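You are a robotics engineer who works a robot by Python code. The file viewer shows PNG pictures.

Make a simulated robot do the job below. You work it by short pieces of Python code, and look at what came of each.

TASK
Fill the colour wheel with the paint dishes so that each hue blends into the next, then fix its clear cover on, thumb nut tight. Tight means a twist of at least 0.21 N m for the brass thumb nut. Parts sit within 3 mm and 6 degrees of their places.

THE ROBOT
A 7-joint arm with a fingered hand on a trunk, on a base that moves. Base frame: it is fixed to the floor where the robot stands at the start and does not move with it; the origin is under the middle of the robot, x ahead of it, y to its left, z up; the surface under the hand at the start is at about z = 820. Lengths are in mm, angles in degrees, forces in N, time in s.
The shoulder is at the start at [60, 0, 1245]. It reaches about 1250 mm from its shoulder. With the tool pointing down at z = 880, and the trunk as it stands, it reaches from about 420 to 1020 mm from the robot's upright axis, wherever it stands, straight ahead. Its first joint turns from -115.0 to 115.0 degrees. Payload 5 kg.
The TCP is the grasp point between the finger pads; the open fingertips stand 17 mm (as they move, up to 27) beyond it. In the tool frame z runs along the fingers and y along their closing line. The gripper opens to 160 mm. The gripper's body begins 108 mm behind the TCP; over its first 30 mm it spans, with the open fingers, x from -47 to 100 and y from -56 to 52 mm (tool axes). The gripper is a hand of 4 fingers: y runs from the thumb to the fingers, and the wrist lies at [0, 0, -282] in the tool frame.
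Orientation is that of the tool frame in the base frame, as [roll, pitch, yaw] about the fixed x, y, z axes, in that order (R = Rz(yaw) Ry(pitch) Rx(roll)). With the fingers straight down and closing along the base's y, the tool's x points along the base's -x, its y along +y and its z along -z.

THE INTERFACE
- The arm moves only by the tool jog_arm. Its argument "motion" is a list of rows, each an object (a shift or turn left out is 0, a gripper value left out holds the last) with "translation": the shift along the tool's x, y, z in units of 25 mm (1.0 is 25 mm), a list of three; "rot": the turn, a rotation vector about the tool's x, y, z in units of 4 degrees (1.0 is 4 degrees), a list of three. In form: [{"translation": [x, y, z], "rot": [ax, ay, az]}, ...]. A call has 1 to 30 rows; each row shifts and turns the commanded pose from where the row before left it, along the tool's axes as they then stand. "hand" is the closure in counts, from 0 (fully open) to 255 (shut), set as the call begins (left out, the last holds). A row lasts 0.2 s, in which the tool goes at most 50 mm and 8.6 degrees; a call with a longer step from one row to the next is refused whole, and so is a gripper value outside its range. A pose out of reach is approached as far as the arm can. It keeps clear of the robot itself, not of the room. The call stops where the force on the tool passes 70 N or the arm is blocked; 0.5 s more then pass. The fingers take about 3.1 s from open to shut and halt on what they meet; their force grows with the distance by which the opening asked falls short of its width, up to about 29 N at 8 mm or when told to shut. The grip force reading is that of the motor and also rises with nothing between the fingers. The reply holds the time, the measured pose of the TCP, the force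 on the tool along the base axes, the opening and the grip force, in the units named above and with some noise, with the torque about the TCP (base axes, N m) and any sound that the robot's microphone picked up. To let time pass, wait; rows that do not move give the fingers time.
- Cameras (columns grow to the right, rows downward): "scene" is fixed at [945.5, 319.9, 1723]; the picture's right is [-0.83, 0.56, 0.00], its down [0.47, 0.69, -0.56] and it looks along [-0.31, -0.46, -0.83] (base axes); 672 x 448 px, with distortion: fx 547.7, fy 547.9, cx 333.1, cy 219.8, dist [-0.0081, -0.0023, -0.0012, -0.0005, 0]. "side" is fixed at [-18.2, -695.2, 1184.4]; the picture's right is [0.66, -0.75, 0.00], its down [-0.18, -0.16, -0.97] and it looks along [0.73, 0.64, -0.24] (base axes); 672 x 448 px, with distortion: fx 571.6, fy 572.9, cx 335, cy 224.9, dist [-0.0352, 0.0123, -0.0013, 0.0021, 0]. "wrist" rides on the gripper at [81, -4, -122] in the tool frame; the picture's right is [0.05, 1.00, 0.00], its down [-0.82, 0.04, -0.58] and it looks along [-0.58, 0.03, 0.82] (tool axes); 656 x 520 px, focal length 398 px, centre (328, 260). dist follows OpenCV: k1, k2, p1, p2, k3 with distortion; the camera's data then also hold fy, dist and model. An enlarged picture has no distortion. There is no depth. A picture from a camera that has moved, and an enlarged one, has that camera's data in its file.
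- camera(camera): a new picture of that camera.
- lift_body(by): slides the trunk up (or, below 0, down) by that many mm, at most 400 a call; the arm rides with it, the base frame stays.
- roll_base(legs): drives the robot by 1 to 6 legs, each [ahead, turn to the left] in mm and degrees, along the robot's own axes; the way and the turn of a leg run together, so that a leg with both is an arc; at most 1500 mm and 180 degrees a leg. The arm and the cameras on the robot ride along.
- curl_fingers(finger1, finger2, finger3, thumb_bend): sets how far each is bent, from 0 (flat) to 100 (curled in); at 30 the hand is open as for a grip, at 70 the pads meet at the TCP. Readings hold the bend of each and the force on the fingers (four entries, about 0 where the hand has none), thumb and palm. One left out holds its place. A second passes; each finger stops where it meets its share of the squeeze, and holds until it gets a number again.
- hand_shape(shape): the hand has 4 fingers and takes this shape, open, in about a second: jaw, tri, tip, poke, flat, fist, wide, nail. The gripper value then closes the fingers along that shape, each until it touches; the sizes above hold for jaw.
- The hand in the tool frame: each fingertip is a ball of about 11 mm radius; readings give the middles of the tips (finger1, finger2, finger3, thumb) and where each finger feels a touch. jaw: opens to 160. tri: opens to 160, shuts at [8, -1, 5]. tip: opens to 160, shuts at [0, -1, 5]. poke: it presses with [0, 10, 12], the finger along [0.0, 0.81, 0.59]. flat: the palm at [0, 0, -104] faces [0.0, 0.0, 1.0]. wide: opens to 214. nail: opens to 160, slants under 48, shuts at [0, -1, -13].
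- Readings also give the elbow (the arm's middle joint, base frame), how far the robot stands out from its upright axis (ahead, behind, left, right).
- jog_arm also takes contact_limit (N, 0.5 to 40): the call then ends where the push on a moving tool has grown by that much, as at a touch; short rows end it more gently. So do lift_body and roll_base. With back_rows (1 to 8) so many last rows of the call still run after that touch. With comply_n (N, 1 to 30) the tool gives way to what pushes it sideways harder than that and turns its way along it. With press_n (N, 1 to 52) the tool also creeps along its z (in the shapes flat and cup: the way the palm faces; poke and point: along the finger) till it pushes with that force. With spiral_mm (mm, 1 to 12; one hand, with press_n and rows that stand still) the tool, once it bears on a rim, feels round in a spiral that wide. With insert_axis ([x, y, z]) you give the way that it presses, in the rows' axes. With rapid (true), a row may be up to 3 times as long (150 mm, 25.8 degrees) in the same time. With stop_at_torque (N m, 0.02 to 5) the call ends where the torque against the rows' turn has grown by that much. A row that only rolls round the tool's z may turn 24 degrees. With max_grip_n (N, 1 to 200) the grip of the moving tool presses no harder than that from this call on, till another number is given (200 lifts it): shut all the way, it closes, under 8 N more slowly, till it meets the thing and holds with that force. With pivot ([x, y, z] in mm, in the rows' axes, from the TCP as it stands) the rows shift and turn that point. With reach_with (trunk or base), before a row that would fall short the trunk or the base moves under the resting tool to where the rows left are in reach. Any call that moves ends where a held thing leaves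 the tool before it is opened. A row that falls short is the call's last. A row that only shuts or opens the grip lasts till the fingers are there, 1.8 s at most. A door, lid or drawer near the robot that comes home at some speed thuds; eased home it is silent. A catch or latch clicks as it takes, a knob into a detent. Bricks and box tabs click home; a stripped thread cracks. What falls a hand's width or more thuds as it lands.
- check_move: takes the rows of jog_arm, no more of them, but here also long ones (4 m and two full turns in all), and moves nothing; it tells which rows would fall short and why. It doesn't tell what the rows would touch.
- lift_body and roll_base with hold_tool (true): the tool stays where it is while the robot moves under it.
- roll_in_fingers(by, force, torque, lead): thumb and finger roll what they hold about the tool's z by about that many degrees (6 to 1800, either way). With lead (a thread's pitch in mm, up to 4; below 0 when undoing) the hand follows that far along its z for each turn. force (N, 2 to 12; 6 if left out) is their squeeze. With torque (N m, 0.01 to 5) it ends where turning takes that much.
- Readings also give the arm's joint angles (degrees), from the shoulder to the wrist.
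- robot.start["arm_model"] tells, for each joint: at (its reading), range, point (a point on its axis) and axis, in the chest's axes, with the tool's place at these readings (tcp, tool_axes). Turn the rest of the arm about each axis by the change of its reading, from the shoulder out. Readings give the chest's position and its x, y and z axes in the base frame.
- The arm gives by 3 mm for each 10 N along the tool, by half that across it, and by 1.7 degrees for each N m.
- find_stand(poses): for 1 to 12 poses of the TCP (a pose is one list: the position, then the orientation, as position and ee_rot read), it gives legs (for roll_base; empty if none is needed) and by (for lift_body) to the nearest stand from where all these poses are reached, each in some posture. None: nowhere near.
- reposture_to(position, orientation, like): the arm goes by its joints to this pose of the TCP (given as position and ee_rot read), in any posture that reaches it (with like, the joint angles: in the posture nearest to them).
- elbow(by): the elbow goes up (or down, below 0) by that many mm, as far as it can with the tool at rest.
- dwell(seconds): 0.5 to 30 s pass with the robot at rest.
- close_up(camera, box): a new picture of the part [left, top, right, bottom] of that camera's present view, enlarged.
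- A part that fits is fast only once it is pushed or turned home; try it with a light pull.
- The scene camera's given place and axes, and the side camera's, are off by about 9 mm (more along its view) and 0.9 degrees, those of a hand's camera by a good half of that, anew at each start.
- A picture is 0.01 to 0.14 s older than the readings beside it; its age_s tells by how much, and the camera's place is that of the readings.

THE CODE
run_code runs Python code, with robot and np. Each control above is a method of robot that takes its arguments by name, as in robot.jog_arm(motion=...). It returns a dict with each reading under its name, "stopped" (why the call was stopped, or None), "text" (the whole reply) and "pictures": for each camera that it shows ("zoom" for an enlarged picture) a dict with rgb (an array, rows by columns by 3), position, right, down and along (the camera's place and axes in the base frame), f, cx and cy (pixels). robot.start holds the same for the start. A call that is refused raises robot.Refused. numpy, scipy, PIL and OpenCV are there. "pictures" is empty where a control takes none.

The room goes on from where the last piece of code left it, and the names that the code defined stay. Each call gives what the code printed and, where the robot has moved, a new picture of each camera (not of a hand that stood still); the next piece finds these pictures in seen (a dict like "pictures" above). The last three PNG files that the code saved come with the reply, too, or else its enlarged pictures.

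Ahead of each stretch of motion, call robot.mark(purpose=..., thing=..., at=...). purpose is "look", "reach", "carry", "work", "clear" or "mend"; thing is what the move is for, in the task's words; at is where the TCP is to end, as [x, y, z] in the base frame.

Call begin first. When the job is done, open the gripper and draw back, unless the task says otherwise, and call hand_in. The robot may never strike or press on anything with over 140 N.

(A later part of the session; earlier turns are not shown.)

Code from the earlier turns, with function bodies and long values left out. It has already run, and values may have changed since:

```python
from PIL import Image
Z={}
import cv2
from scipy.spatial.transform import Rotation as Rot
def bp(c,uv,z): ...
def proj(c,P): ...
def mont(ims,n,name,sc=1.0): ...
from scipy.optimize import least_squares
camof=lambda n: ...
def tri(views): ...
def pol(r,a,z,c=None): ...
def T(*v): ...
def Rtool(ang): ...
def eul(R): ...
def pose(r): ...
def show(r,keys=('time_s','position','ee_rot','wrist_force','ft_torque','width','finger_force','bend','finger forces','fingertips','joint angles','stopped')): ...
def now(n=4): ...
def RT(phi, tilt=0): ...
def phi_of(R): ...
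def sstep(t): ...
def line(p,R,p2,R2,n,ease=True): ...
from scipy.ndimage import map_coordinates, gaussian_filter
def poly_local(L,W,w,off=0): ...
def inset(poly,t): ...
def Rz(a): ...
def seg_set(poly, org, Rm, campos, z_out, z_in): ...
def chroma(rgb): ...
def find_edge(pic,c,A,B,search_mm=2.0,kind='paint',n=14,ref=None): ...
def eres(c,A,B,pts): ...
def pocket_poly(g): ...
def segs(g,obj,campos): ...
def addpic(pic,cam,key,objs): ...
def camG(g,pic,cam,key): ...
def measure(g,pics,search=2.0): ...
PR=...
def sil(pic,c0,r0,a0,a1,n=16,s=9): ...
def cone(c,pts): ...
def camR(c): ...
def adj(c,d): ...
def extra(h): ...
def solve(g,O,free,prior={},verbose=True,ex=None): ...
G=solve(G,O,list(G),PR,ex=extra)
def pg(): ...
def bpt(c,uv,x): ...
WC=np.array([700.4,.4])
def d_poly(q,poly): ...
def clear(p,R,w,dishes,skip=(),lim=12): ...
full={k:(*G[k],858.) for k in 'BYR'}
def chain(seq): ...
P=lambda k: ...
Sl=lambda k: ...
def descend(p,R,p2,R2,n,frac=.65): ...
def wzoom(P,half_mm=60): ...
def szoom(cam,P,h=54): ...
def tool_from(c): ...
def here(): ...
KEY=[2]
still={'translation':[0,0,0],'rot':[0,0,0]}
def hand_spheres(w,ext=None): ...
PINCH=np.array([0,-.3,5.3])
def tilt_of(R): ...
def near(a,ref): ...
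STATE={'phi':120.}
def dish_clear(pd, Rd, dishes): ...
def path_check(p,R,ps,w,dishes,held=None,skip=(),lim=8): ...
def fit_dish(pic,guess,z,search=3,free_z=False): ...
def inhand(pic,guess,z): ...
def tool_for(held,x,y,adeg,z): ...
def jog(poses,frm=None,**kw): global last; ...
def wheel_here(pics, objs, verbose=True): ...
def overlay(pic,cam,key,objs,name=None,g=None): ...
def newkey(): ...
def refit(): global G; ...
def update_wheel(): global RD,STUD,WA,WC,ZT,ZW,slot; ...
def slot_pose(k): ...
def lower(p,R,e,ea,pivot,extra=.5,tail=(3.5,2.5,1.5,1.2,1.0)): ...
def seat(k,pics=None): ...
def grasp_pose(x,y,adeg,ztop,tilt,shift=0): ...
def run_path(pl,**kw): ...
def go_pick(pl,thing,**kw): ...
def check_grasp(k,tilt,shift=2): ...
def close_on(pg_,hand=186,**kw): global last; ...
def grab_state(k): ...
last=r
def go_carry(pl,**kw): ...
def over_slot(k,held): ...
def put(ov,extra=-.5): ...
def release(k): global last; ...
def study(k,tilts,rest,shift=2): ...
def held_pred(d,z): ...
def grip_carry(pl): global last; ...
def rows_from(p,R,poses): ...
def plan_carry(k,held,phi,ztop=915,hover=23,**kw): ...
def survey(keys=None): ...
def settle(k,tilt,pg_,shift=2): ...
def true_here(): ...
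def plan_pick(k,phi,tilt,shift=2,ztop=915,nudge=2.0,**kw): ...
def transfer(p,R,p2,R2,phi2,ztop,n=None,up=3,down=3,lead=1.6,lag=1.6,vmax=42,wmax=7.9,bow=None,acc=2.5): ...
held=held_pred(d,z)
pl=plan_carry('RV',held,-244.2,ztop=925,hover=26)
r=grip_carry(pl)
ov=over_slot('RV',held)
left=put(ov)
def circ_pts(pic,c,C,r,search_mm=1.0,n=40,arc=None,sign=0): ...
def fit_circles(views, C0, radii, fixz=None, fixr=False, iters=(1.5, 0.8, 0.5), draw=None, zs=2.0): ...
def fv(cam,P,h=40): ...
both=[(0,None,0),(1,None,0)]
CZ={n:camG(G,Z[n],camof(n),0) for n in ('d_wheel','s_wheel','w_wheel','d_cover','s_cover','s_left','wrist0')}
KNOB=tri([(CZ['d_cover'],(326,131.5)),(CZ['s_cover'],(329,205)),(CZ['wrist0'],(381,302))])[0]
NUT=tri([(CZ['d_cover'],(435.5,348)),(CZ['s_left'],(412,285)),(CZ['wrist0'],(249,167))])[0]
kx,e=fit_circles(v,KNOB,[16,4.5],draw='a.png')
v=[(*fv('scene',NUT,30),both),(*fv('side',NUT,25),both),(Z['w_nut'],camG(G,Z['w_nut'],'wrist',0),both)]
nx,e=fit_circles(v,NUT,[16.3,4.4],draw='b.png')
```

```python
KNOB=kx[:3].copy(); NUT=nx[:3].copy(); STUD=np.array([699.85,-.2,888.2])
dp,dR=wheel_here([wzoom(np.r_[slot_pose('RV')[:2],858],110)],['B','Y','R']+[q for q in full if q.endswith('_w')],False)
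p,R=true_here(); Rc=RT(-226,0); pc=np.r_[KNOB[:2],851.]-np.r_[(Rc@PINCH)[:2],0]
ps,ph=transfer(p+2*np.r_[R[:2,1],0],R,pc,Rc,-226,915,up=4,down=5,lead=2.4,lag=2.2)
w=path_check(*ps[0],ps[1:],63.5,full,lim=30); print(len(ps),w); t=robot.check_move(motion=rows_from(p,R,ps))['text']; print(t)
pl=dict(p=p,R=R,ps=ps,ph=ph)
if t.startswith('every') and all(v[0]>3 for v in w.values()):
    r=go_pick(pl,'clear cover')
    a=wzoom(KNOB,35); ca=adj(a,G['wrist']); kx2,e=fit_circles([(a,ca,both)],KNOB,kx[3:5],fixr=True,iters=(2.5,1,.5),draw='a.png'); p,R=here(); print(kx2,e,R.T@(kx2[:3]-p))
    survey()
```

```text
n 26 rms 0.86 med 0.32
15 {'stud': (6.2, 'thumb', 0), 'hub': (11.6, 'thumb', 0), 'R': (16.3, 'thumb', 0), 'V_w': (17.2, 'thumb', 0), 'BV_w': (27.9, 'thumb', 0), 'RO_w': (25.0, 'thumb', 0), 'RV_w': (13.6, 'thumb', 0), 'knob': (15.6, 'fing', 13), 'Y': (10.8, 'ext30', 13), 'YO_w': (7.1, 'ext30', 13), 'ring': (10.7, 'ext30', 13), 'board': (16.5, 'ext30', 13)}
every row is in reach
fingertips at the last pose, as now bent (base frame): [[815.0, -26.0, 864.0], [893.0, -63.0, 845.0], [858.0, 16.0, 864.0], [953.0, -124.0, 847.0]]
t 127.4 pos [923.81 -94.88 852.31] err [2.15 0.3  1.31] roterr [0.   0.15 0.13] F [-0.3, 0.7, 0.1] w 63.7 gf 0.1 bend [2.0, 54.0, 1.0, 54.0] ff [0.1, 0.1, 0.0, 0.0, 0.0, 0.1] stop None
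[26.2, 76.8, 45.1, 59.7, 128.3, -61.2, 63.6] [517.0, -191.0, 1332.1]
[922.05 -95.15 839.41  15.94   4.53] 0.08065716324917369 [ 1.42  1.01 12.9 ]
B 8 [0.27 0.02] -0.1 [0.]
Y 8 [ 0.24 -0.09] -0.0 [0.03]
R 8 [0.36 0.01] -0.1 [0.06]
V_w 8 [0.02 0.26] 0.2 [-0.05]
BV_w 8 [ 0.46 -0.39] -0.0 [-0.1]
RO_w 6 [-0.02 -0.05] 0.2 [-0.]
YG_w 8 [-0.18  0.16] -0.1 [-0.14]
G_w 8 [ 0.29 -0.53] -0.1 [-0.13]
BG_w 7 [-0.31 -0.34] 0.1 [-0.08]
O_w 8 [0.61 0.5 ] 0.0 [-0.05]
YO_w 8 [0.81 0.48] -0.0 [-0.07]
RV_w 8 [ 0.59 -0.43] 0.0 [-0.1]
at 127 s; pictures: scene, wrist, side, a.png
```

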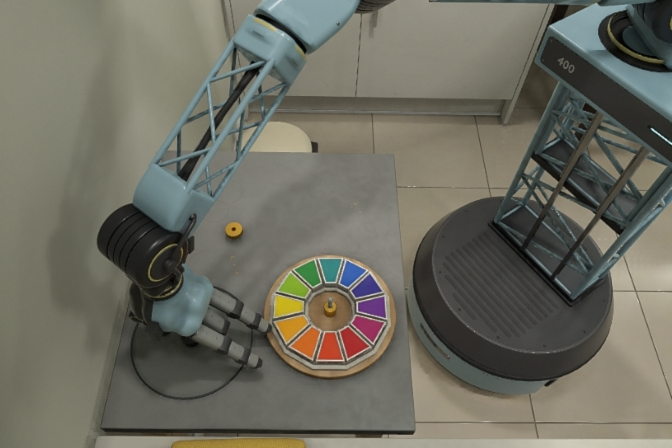

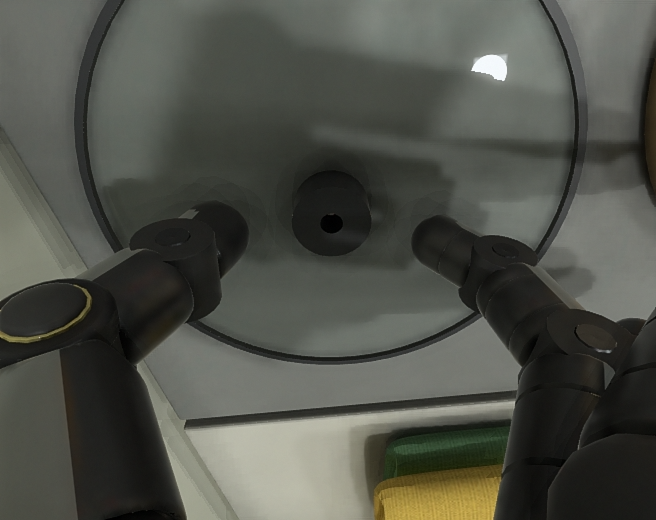

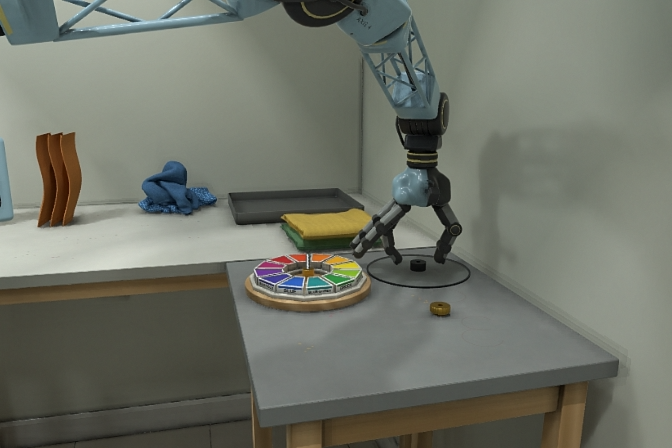

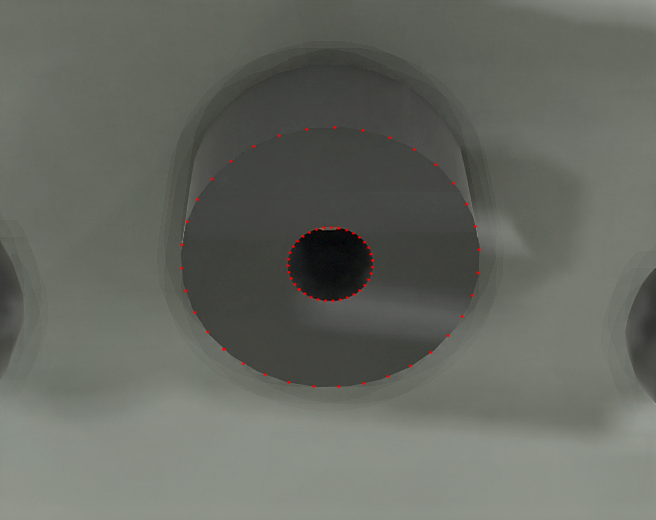

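```python
h=R.T@(kx2[:3]-p); dxy=R@np.array([h[0],h[1]+.4,0]); dxy[2]=0
zs=np.cumsum([3,2.5,1.5,1,.8,.7,.7,.7]); ps=[(p+dxy*min(1,(i+1)/2)-[0,0,z_],R) for i,z_ in enumerate(zs)]
robot.mark(purpose='reach',thing='clear cover',at=list(ps[-2][0]))
r=jog(ps,(p,R),hand=187,contact_limit=2); print(r['fingertips'],r.get('touch'))
def knob_now(guess,radii=None,draw='a.png',it=(2.5,1,.5)):
    a=wzoom(guess,35); ca=adj(a,G['wrist']); x,e=fit_circles([(a,ca,both)],np.array(guess),kx[3:5] if radii is None else radii,fixr=True,iters=it,draw=draw); p,R=tool_from(a)
    print('top centre',x[:3],'fit',round(e,2),'in tool',R.T@(x[:3]-p)); return x[:3],p,R
K,p,R=knob_now(kx2[:3]); b=szoom('side',KNOB,35)
```

```text
t 129.7 pos [920.8  -94.54 842.12] err [-1.01  0.33  0.71] roterr [-0.01 -0.12  0.07] F [0.0, -0.3, 1.0] w 44.2 gf 0.0 bend [2.0, 60.0, 2.0, 59.0] ff [0.0, 0.8, 0.1, 0.0, 0.1, 0.0] stop stopped in row 8: the force on the tool changed by as much as was asked; the commanded pose now lies on the row's line, as far along as the tool got
[[29.6, 122.7, -13.1], [0.1, 31.3, 5.8], [-30.3, 125.5, -15.2], [0.4, -33.3, 4.3]] [None, [2.7, 31.0, 17.7], None, None]
top centre [922.6 -95.5 839. ] fit 0.09 in tool [-0.61 -1.95  3.11]
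at 130 s; pictures: scene, wrist, side, a.png
```

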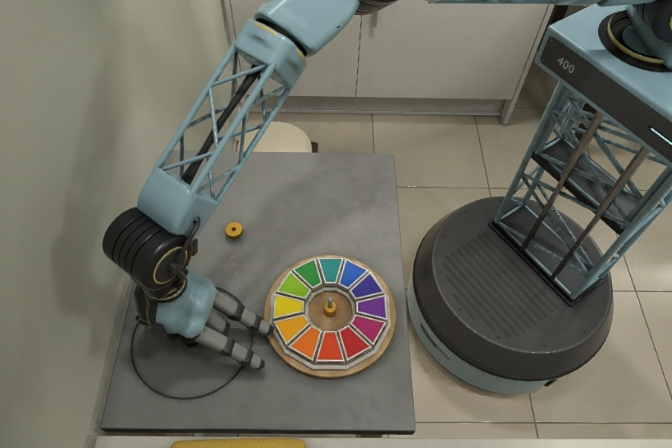

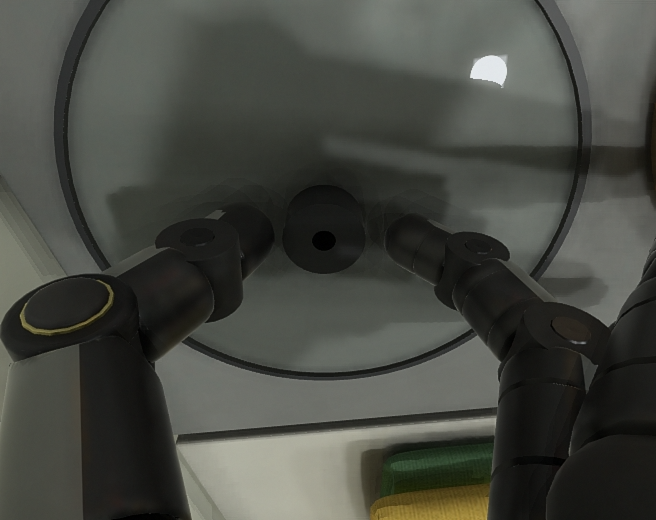

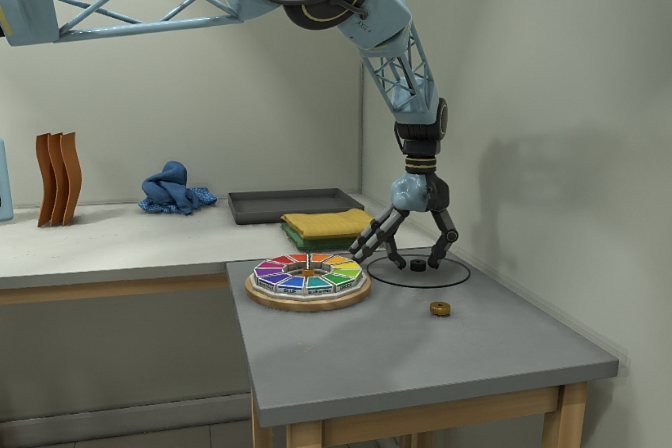

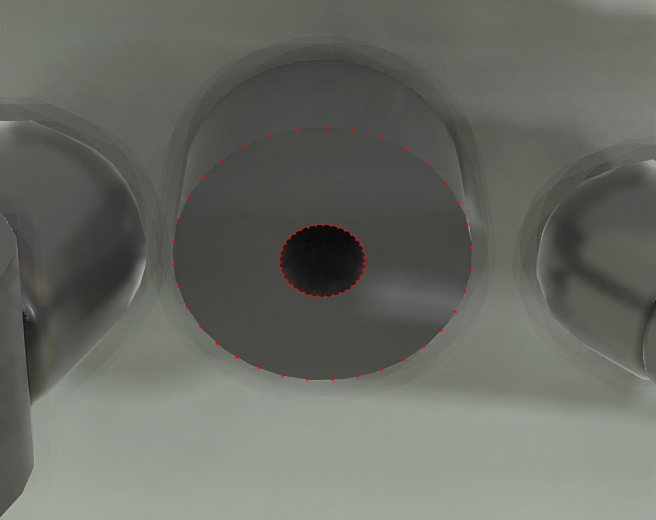

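```python
robot.mark(purpose='reach',thing='clear cover',at=list(p))
r=robot.jog_arm(motion=[still],hand=255,max_grip_n=15); last=r; print({k:r.get(k) for k in('time_s','wrist_force','ft_torque','width','finger_force','bend','finger forces','fingertips','touch','stopped')})
K,p,R=knob_now(K); b=szoom('side',KNOB,35)
```

```text
{'time_s': 130.4, 'wrist_force': [0.6, -1.1, 1.1], 'ft_torque': [-0.07, -0.04, -0.01], 'width': 33.4, 'finger_force': 0.0, 'bend': [3.0, 63.0, 2.0, 61.0], 'finger forces': [0.0, 0.0, 0.0, 0.0, 2.1, 0.0], 'fingertips': [[30.1, 122.1, -12.1], [0.0, 26.0, 5.4], [-30.3, 125.5, -15.2], [0.1, -29.2, 4.2]], 'touch': [None, None, None, [0.1, -27.9, 14.6]], 'stopped': None}
top centre [921.73 -94.66 839.06] fit 0.09 in tool [-0.56 -0.39  3.16]
at 131 s; pictures: scene, wrist, side, a.png
```

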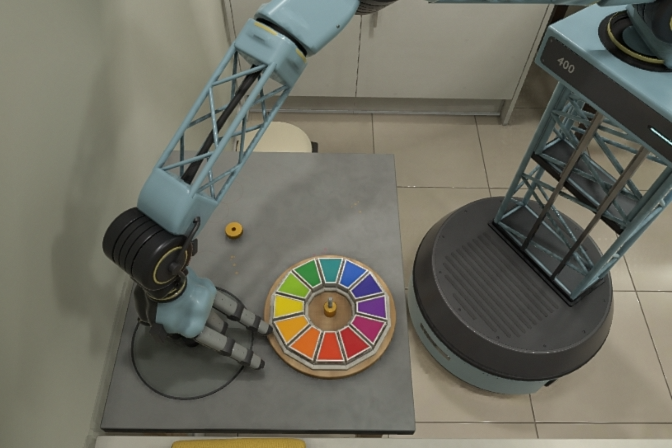

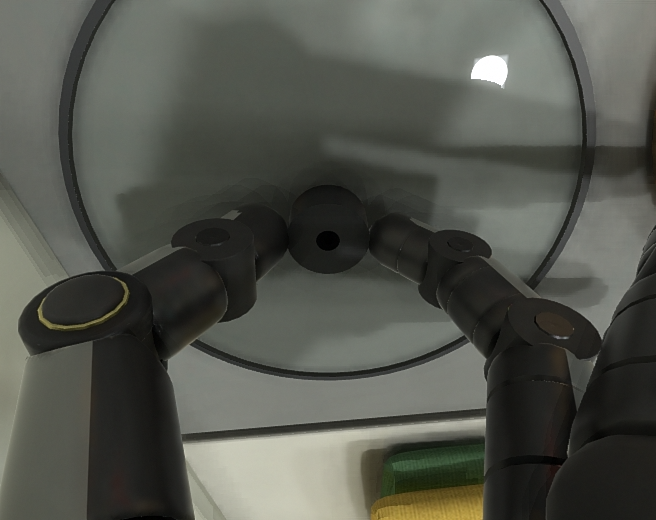

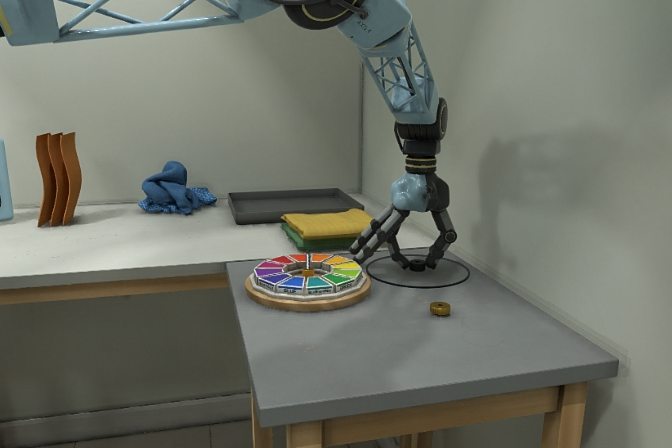

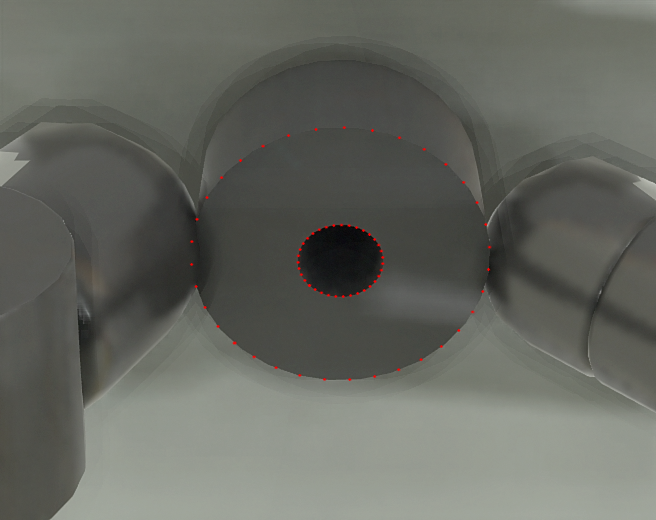

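```python
r=robot.dwell(seconds=.7); last=r; print({k:r.get(k) for k in('time_s','wrist_force','ft_torque','width','finger_force','bend','finger forces','fingertips','touch','stopped')})
K,p,R=knob_now(K); b=szoom('side',KNOB,35)
```

```text
{'time_s': 131.2, 'wrist_force': [0.8, 0.1, 1.2], 'ft_torque': [-0.05, -0.06, 0.06], 'width': 28.9, 'finger_force': 15.0, 'bend': [14.0, 65.0, 10.0, 62.0], 'finger forces': [0.1, 12.2, 0.0, 0.1, 14.0, 0.1], 'fingertips': [[30.6, 108.4, -0.8], [0.6, 21.9, 4.9], [-30.5, 114.3, -8.2], [-0.6, -27.0, 3.1]], 'touch': [None, [-0.4, 15.0, 5.8], None, [1.7, -18.7, 5.7]], 'stopped': None}
top centre [921.78 -94.59 839.09] fit 0.1 in tool [-0.6  -0.62  2.71]
at 131 s; pictures: scene, wrist, side, a.png
```

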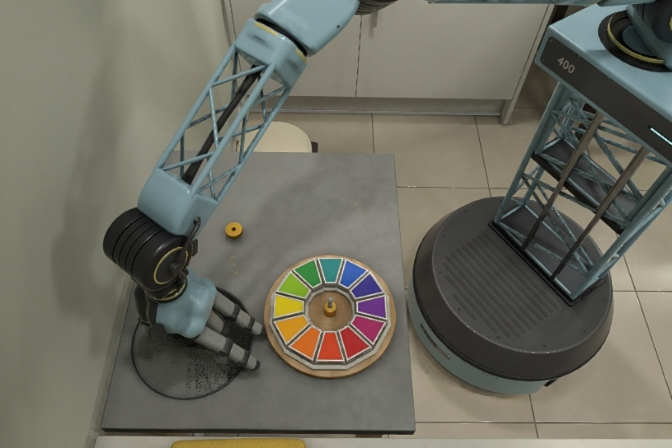

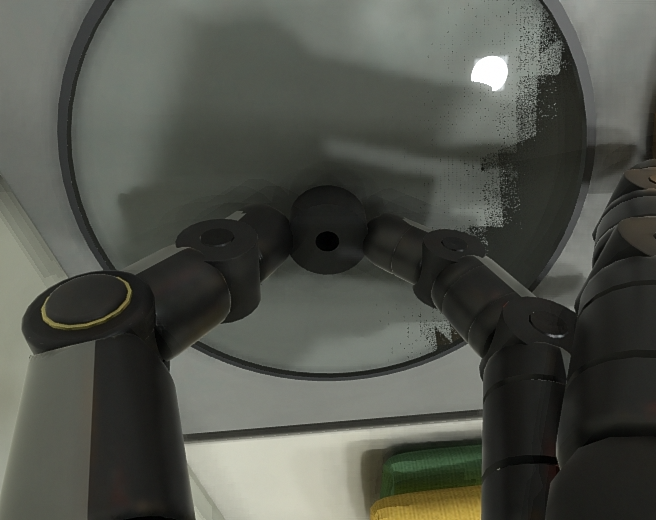

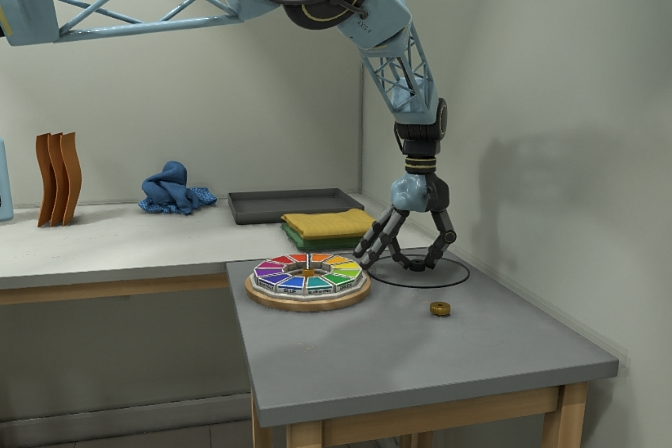

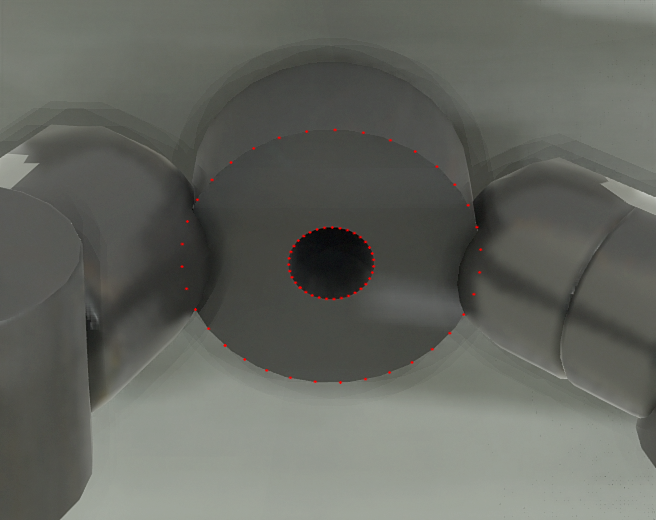

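```python
hk=R.T@(K-p); Rc=R.copy()
p2=np.r_[STUD[:2],STUD[2]+19+7]-Rc@hk
ps,ph=transfer(p,R,p2,Rc,-226,p2[2]+10-5.3,up=7,down=4,lead=4.5,lag=.8,vmax=34,acc=3)
for q,_ in ps:
    c_=q+Rc@hk; print(np.round([np.linalg.norm(c_[:2]-STUD[:2])-104,c_[2]-19],0),end=' ')
t=robot.check_move(motion=rows_from(p,R,ps))['text']; print(t)
robot.mark(purpose='carry',thing='clear cover',at=list(p2-[0,0,37]))
r=jog(ps,(p,R)); STATE['phi']=ph; print(r['fingertips'],r.get('touch'),r['ft_torque'],r['joint angles'])
p,R=here(); K,p,R=knob_now(p+R@hk); b=szoom('side',K-[0,0,20],75); c=szoom('side',K-[0,0,15],22)
```

```text
[137. 825.] [137. 837.] [137. 854.] [137. 872.] [136. 888.] [125. 900.] [105. 905.] [ 75. 905.] [ 43. 905.] [ 12. 905.] [-19. 905.] [-51. 905.] [-79. 904.] [-96. 900.] [-104.  897.] [-104.  895.] every row is in reach
fingertips at the last pose, as now bent (base frame): [[601.0, 58.0, 917.0], [683.0, 18.0, 911.0], [639.0, 105.0, 923.0], [717.0, -18.0, 913.0]]
t 134.8 pos [696.85  -0.12 916.01] err [-2.13  0.06 -0.91] roterr [-0.04  0.06 -0.07] F [-0.3, -0.1, -1.6] w 28.2 gf 14.9 bend [19.0, 65.0, 27.0, 63.0] ff [0.0, 12.3, 0.1, 0.0, 12.5, 0.1] stop None
[[30.3, 101.4, 1.8], [0.6, 21.9, 4.9], [-29.7, 95.4, 4.3], [-0.5, -26.2, 4.7]] [None, [-1.1, 15.4, 5.6], None, [0.6, -17.1, 4.0]] [-0.04, -0.01, -0.01] [33.0, 54.1, 44.6, 107.4, 124.1, -43.3, 89.7]
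top centre [697.72   0.09 912.86] fit 0.1 in tool [-0.77 -0.45  3.14]
at 135 s; pictures: scene, wrist, side, a.png
```

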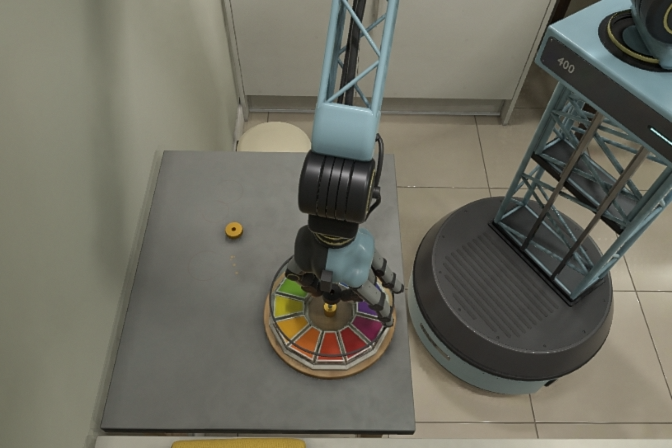

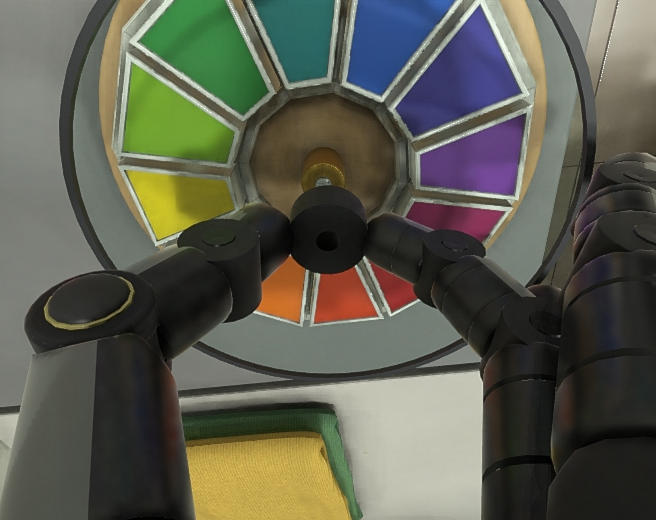

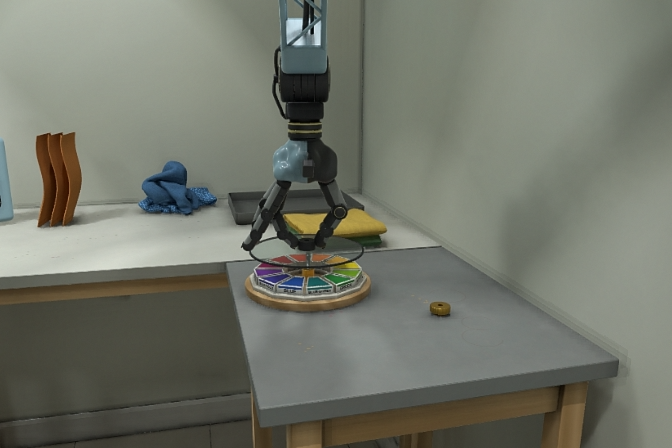

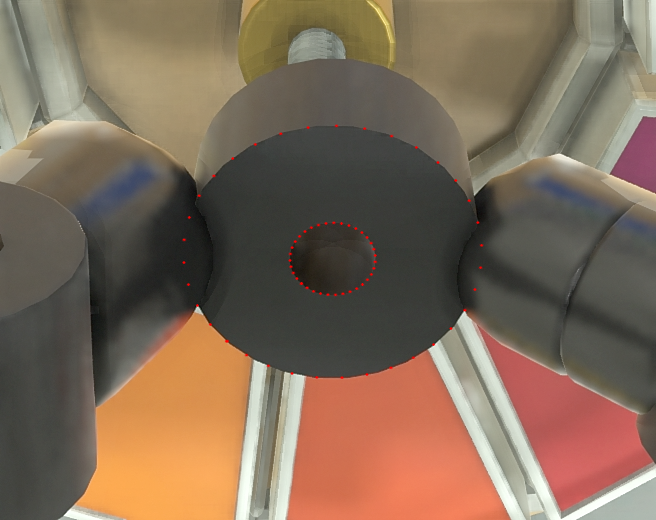

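```python
ALLW=['B','Y','R']+[q for q in full if q.endswith('_w')]
def wheel_offset():
    a2=wzoom(np.r_[WC,858],105); dp,dR=wheel_here([a2],ALLW,False); return dp,dR,a2
dp,dR,a2=wheel_offset(); print('dp',dp,np.degrees(Rot.from_matrix(dR).as_rotvec()))
Kt=p+dp+dR@(K-p); print('knob top true',Kt,'minus stud',Kt-STUD)
vs=fv('side',Kt-[0,0,10],22); vc=fv('scene',Kt-[0,0,10],25)
kf,e=fit_circles([(*vs,both),(*vc,both)],Kt,kx[3:5],fixr=True,iters=(1.5,.8,.5),draw='a.png'); print('fixed',kf[:3]-STUD,e)
big=fv('side',Kt-[0,0,20],75); Image.fromarray(big[0]['rgb']).save('b.png')
W=robot.camera(camera='wrist')['pictures']['wrist']; cW=camG(G,W,'wrist',KEY[0]-1)
def rim_fit(views,C0,r0=104.):
    # dark rim: darkest line near the predicted circle; fit centre, tilt, radius
    x=np.r_[C0,0,0,r0]
    def cp(x,a): return x[:3]+Rot.from_rotvec(np.radians([x[3],x[4],0])).apply(x[5]*np.c_[np.cos(a),np.sin(a),0*a])
    for s in(5,3,2.5):
        obs=[]
        for pic,c in views:
            img=gaussian_filter(pic['rgb'].astype(float).mean(2),1); H,Wd=img.shape; a=np.linspace(0,2*np.pi,120,endpoint=False); Pp=cp(x,a); uv=proj(c,Pp); t=proj(c,cp(x,a+.01))-uv; t/=np.linalg.norm(t,axis=1)[:,None]
            for aa,Pq,q,tt in zip(a,Pp,uv,t):
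                sc=c['f']/((Pq-c['position'])@c['along']); m=np.array([-tt[1],tt[0]]); o=np.arange(-(s+3)*sc,(s+3)*sc,.25); g=q+o[:,None]*m
                if sc<0 or g[:,0].min()<1 or g[:,0].max()>Wd-2 or g[:,1].min()<1 or g[:,1].max()>H-2: continue
                pr=map_coordinates(img,[g[:,1]-.5,g[:,0]-.5],order=1); lo=pr.min(); hi=min(pr[0],pr[-1])
                if hi-lo<22 or lo>70: continue
                d=np.where(pr<(lo+hi)/2+5)[0]
                if (d[-1]-d[0])*.25/sc>6.5: continue
                obs.append((c,aa,q+m*o[[d[0],d[-1]]].mean(),m,sc))
        def f(x): return np.r_[[(proj(c,cp(x,np.array([aa])))[0]-q)@m/sc/.3 for c,aa,q,m,sc in obs],(x[:3]-C0)/[.5,.5,1.5]]
        x=least_squares(f,x,loss='cauchy').x
    return x,len(obs)
print(rim_fit([(W,cW),big,fv('scene',Kt-[0,0,20],80)],Kt-[0,0,17.5],102.))
```

```text
n 35 rms 0.71 med 0.35
dp [ 0.56  0.48 -0.19] [-0.    0.02  0.02]
knob top true [698.27   0.57 912.67] minus stud [-1.58  0.77 24.47]
fixed [-1.94  0.53 24.52] 0.23372911205848795
(array([697.91,   0.48, 895.13,   0.38,  -0.11, 102.51]), 158)
at 135 s; pictures: a.png, b.png
```

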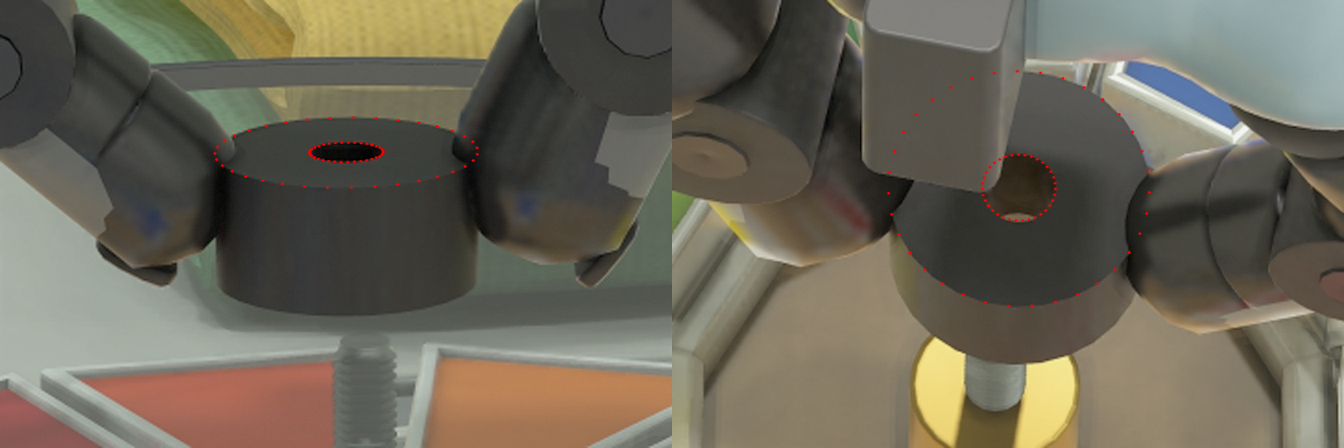

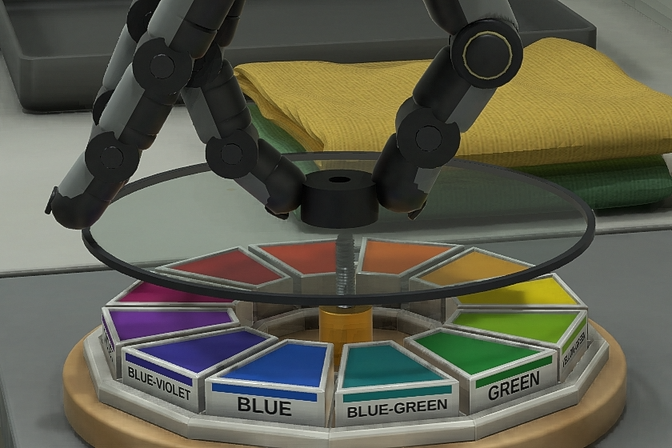

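```python
e=-(np.array([-1.58,.77])+kf[:2]-STUD[:2])/2
st=[1.0,1.2,1.5,1.3,1.2,1.3,2,4,5,5,4.5,3.5,2,1.2,.8,.7]; print(e,sum(st))
ps=[(p+np.r_[e*min(1,(i+1)/2),-z_],R) for i,z_ in enumerate(np.cumsum(st))]
robot.mark(purpose='carry',thing='clear cover',at=list(ps[-1][0]))
p_h=p.copy()
r=jog(ps,(p,R),contact_limit=2.5); print(r['text'])
p,R=here(); Kt2=Kt+(p-p_h)
vs=fv('side',Kt2-[0,0,5],22); vc=fv('scene',Kt2-[0,0,5],25)
kf,e_=fit_circles([(*vs,both[:1]),(*vc,both[:1])],Kt2,kx[3:4],fixr=True,iters=(1.5,.8,.5),draw='a.png'); print('fixed',kf[:3]-STUD,e_)
big=fv('side',Kt2-[0,0,20],75); Image.fromarray(big[0]['rgb']).save('b.png')
```

```text
[ 1.76 -0.65] 36.2
t 138.4 pos [700.19   0.38 879.08] err [ 1.58  1.14 -0.73] roterr [0.06 0.09 0.07] F [0.7, 0.1, -0.7] w 28.1 gf 14.7 bend [19.0, 64.0, 27.0, 63.0] ff [0.0, 12.4, 0.0, 0.1, 12.9, 0.0] stop None
time_s: 138.4
position: [700.8, 1.6, 880.1]
ee_rot: [-180.0, 0.1, -135.8]
wrist_force: [0.7, 0.1, -0.7]
ft_torque: [0.05, 0.03, 0.04]
width: 28.1
finger_force: 14.7
shape: tip
bend: [19.0, 64.0, 27.0, 63.0]
finger forces: [0.0, 12.4, 0.0, 0.1, 12.9, 0.0]
fingertips: [[30.3, 101.4, 1.8], [-0.6, 21.6, 6.1], [-29.7, 95.4, 4.3], [-0.4, -26.1, 3.1]]
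touch: [-, [-0.3, 14.7, 5.6], -, [2.2, -17.0, 4.0]]
joint angles: [31.4, 56.9, 42.1, 106.4, 121.9, -41.2, 91.0]
elbow: [446.1, -201.9, 1493.5]
joints allow a turn about the tool's z of: [110.0, -270.0]
trunk travel left (down, up): [-602.0, 388.0]
robot x, y, heading: [2.2, -1.5, 0.0]
stands out: [769.0, 310.0, 350.0, 350.0]
chest position: [-0.7, -0.3, 1246.4]
chest axes: [[1.0, 0.0, -0.0002], [0.0, 1.0, 0.0], [0.0002, 0.0, 1.0]]
fixed [  1.6    1.45 -11.17] 0.1927397760551326
at 138 s; pictures: scene, wrist, side, a.png, b.png
```

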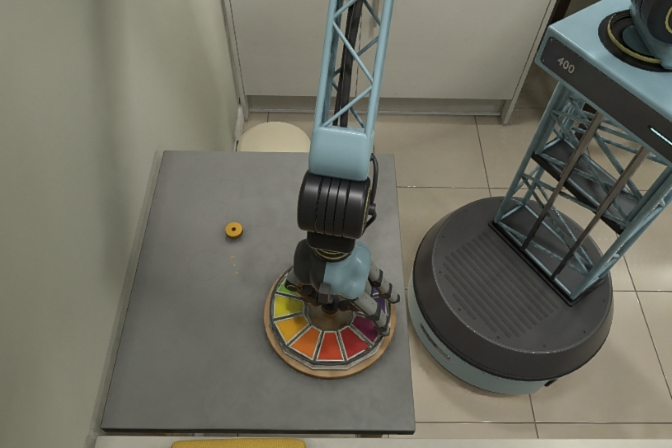

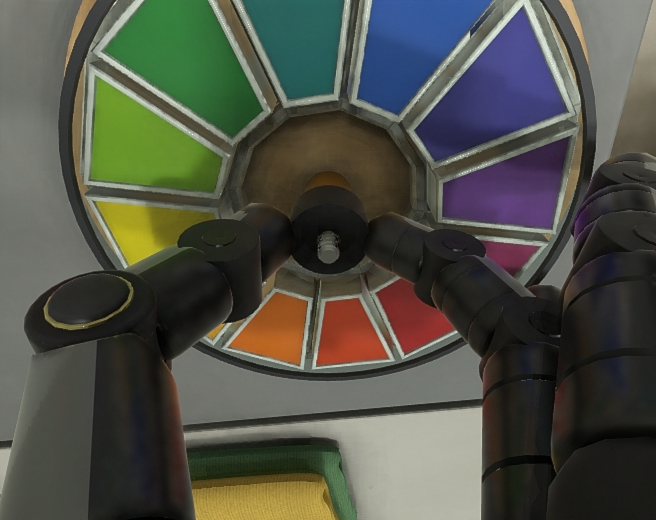

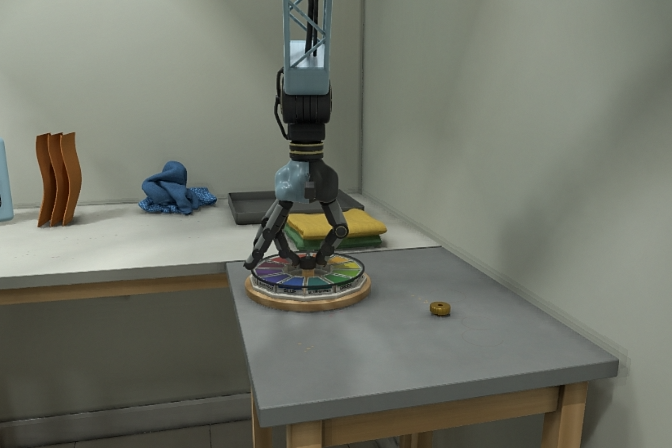

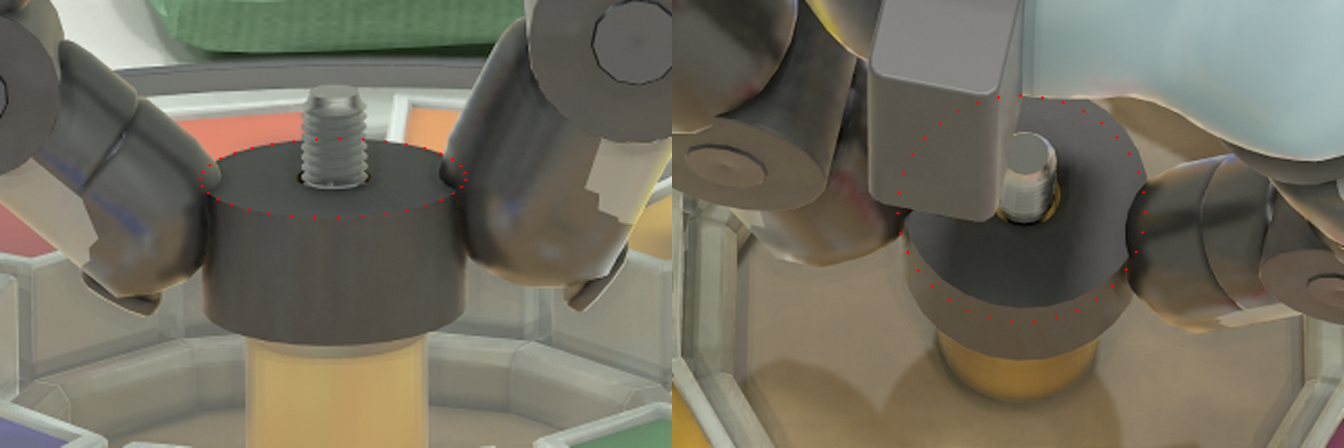

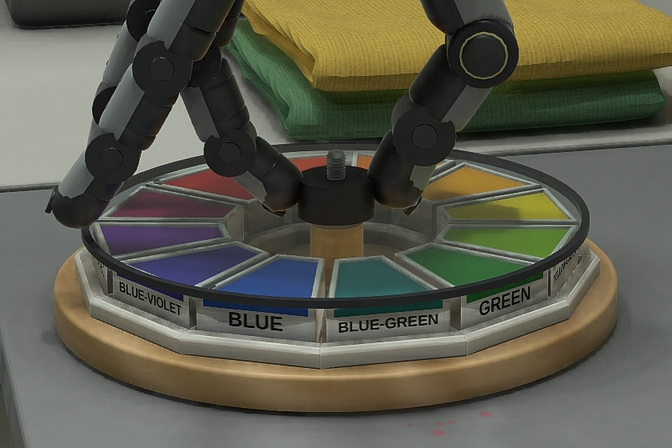

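```python
robot.mark(purpose='clear',thing='clear cover',at=list(p))
r=robot.jog_arm(motion=[still],hand=180); last=r; print({q:r.get(q) for q in('time_s','wrist_force','width','bend','finger forces','stopped')})
dp,dR,a2=wheel_offset(); p,R=true_here()
Rn=RT(-226,0); pn=np.r_[NUT[:2],847.]-np.r_[(Rn@PINCH)[:2],0]
ps,ph=transfer(p,R,pn,Rn,-226,912,up=4,down=5,lead=2.6,lag=2.2)
cov={'cover%d'%i:(*pol(78,30*i,0,WC)[:2],np.radians(30*i),861.5) for i in range(12)}
w=path_check(*ps[1],ps[2:],46,cov,lim=14); print(len(ps),w); t=robot.check_move(motion=rows_from(p,R,ps))['text']; print(t)
pl=dict(p=p,R=R,ps=ps,ph=ph)
if r['width']>42 and t.startswith('every') and all(v[0]>3 for v in w.values()):
    r=go_pick(pl,'brass thumb nut')
    N,p,R=knob_now(NUT,nx[3:5])
    vs=fv('side',np.r_[WC,875],30); vc=fv('scene',np.r_[WC,875],30)
    kf,e_=fit_circles([(*vs,both[:1]),(*vc,both[:1])],np.r_[STUD[:2],877.1],kx[3:4],fixr=True,iters=(1.5,.8,.5),draw='b.png'); print('knob',kf[:3]-STUD,e_)
```

```text
{'time_s': 140.2, 'wrist_force': [-0.8, 0.1, -0.4], 'width': 48.0, 'bend': [3.0, 58.0, 3.0, 58.0], 'finger forces': [0.1, 0.0, 0.1, 0.0, 0.0, 0.0], 'stopped': None}
n 36 rms 0.57 med 0.34
14 {'nut': (6.4, 'fing', 11), 'table': (10.2, 'ext-30', 11)}
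every row is in reach
fingertips at the last pose, as now bent (base frame): [[650.0, -178.0, 858.0], [734.0, -221.0, 839.0], [694.0, -137.0, 857.0], [783.0, -271.0, 841.0]]
t 143.6 pos [ 757.57 -246.75  846.46] err [ 0.21 -0.13 -0.54] roterr [-0.11 -0.22 -0.22] F [0.0, 0.9, 0.7] w 48.0 gf 0.0 bend [2.0, 58.0, 2.0, 58.0] ff [0.1, 0.1, 0.0, 0.1, 0.0, 0.1] stop None
[46.5, 66.3, 41.9, 88.5, 124.5, -47.6, 63.8] [404.3, -319.2, 1418.0]
top centre [ 756.49 -246.2   835.59] fit 0.15 in tool [ 0.41  1.19 10.87]
knob [  0.47   0.33 -10.82] 0.13548191110295266
at 144 s; pictures: scene, wrist, side, a.png, b.png
```

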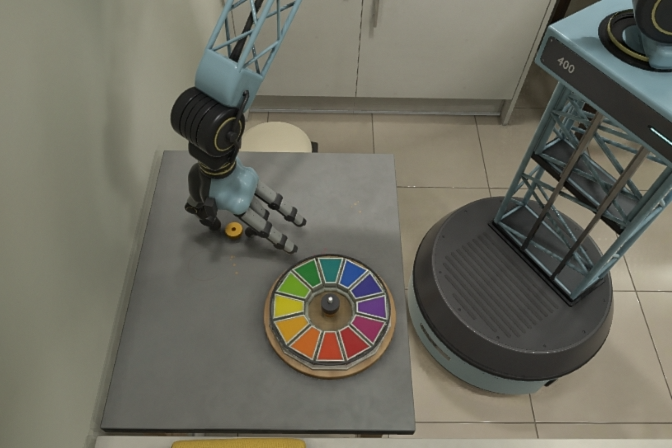

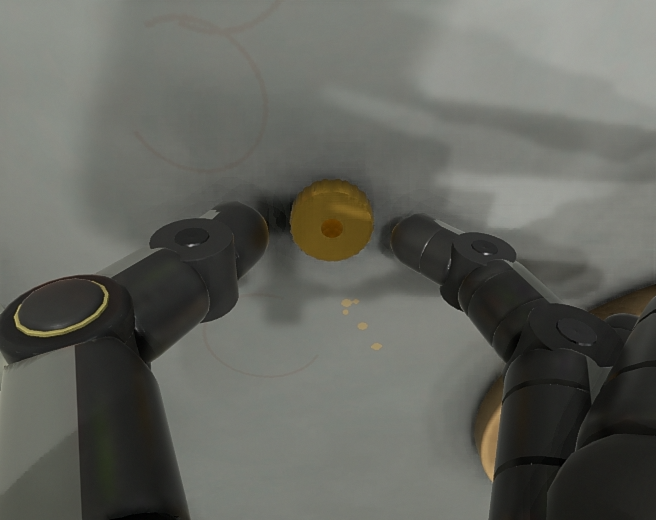

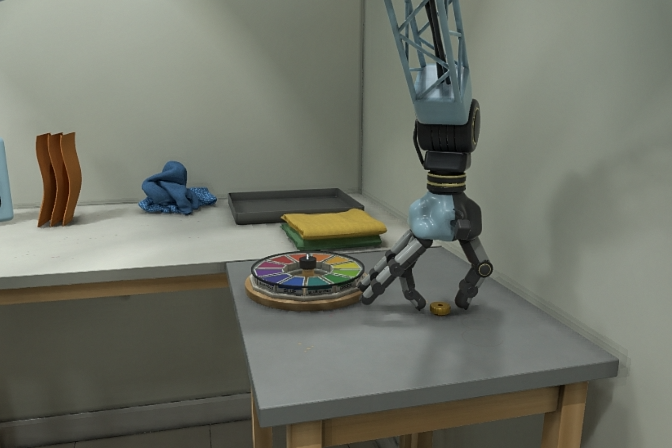

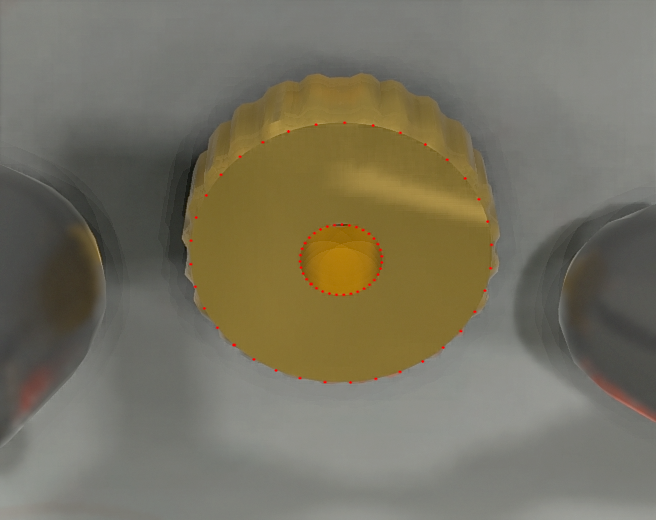

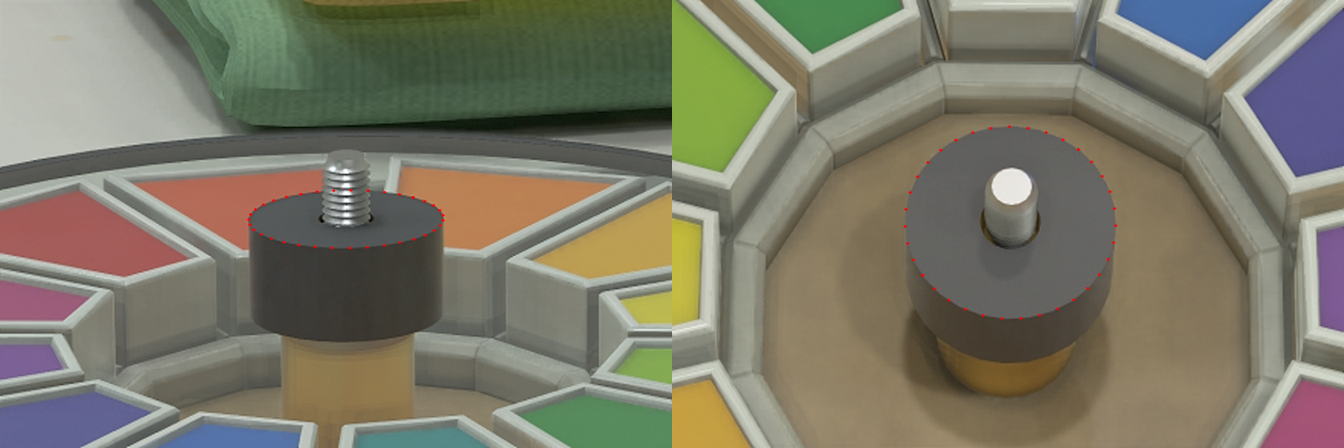

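```python
vc2=fv('scene',STUD,20); vs2=fv('side',STUD,16)
sx,e_=fit_circles([(*vc2,[(0,None,-1)])],STUD+[.2,.2,0],[3.0],fixz=True,iters=(1.,.6,.4),draw='b.png'); print('stud tip',sx,e_,sx[:2]-STUD[:2])
im=vs2[0]['rgb'].copy()
for rr in(3,4):
    a_=np.linspace(0,6.283,24)
    for u in proj(vs2[1],np.r_[sx[:2],888.2 if rr==3 else 884]+rr*np.c_[np.cos(a_),np.sin(a_),0*a_]): cv2.circle(im,(int((u[0]-.5)*16),int((u[1]-.5)*16)),14,(255,0,0),-1,cv2.LINE_AA,4)
Image.fromarray(im).save('c.png')
h=R.T@(N-p); dxy=R@np.array([h[0],h[1]+.5,0])*.8; dxy[2]=0
zs=np.cumsum([2.2,1.8,1.3,.9,.7,.6,.6,.5]); ps=[(p+dxy*min(1,(i+1)/2)-[0,0,z_],R) for i,z_ in enumerate(zs)]
robot.mark(purpose='reach',thing='brass thumb nut',at=list(ps[-3][0]))
r=jog(ps,(p,R),hand=187,contact_limit=2.5); print(r['fingertips'],r.get('touch'))
N,p,R=knob_now(N,nx[3:5])
```

```text
stud tip [699.9   -0.37 888.2    3.03] 0.11306913443075374 [ 0.05 -0.17]
t 145.7 pos [ 756.   -245.17  839.32] err [-0.4   0.84  1.45] roterr [ 0.06  0.01 -0.04] F [-0.9, -0.1, 1.0] w 43.6 gf 0.1 bend [2.0, 59.0, 2.0, 59.0] ff [0.0, 0.9, 0.1, 0.1, 0.0, 0.1] stop stopped in row 8: the force on the tool changed by as much as was asked; the commanded pose now lies on the row's line, as far along as the tool got
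[[30.5, 123.8, -13.6], [-0.1, 32.1, 6.6], [-30.1, 122.9, -12.9], [-0.4, -34.5, 4.3]] [None, [4.2, 30.6, 17.2], None, None]
top centre [ 756.83 -246.06  835.31] fit 0.17 in tool [ 0.02 -1.2   4.01]
at 146 s; pictures: scene, wrist, side, b.png, c.png, a.png
```

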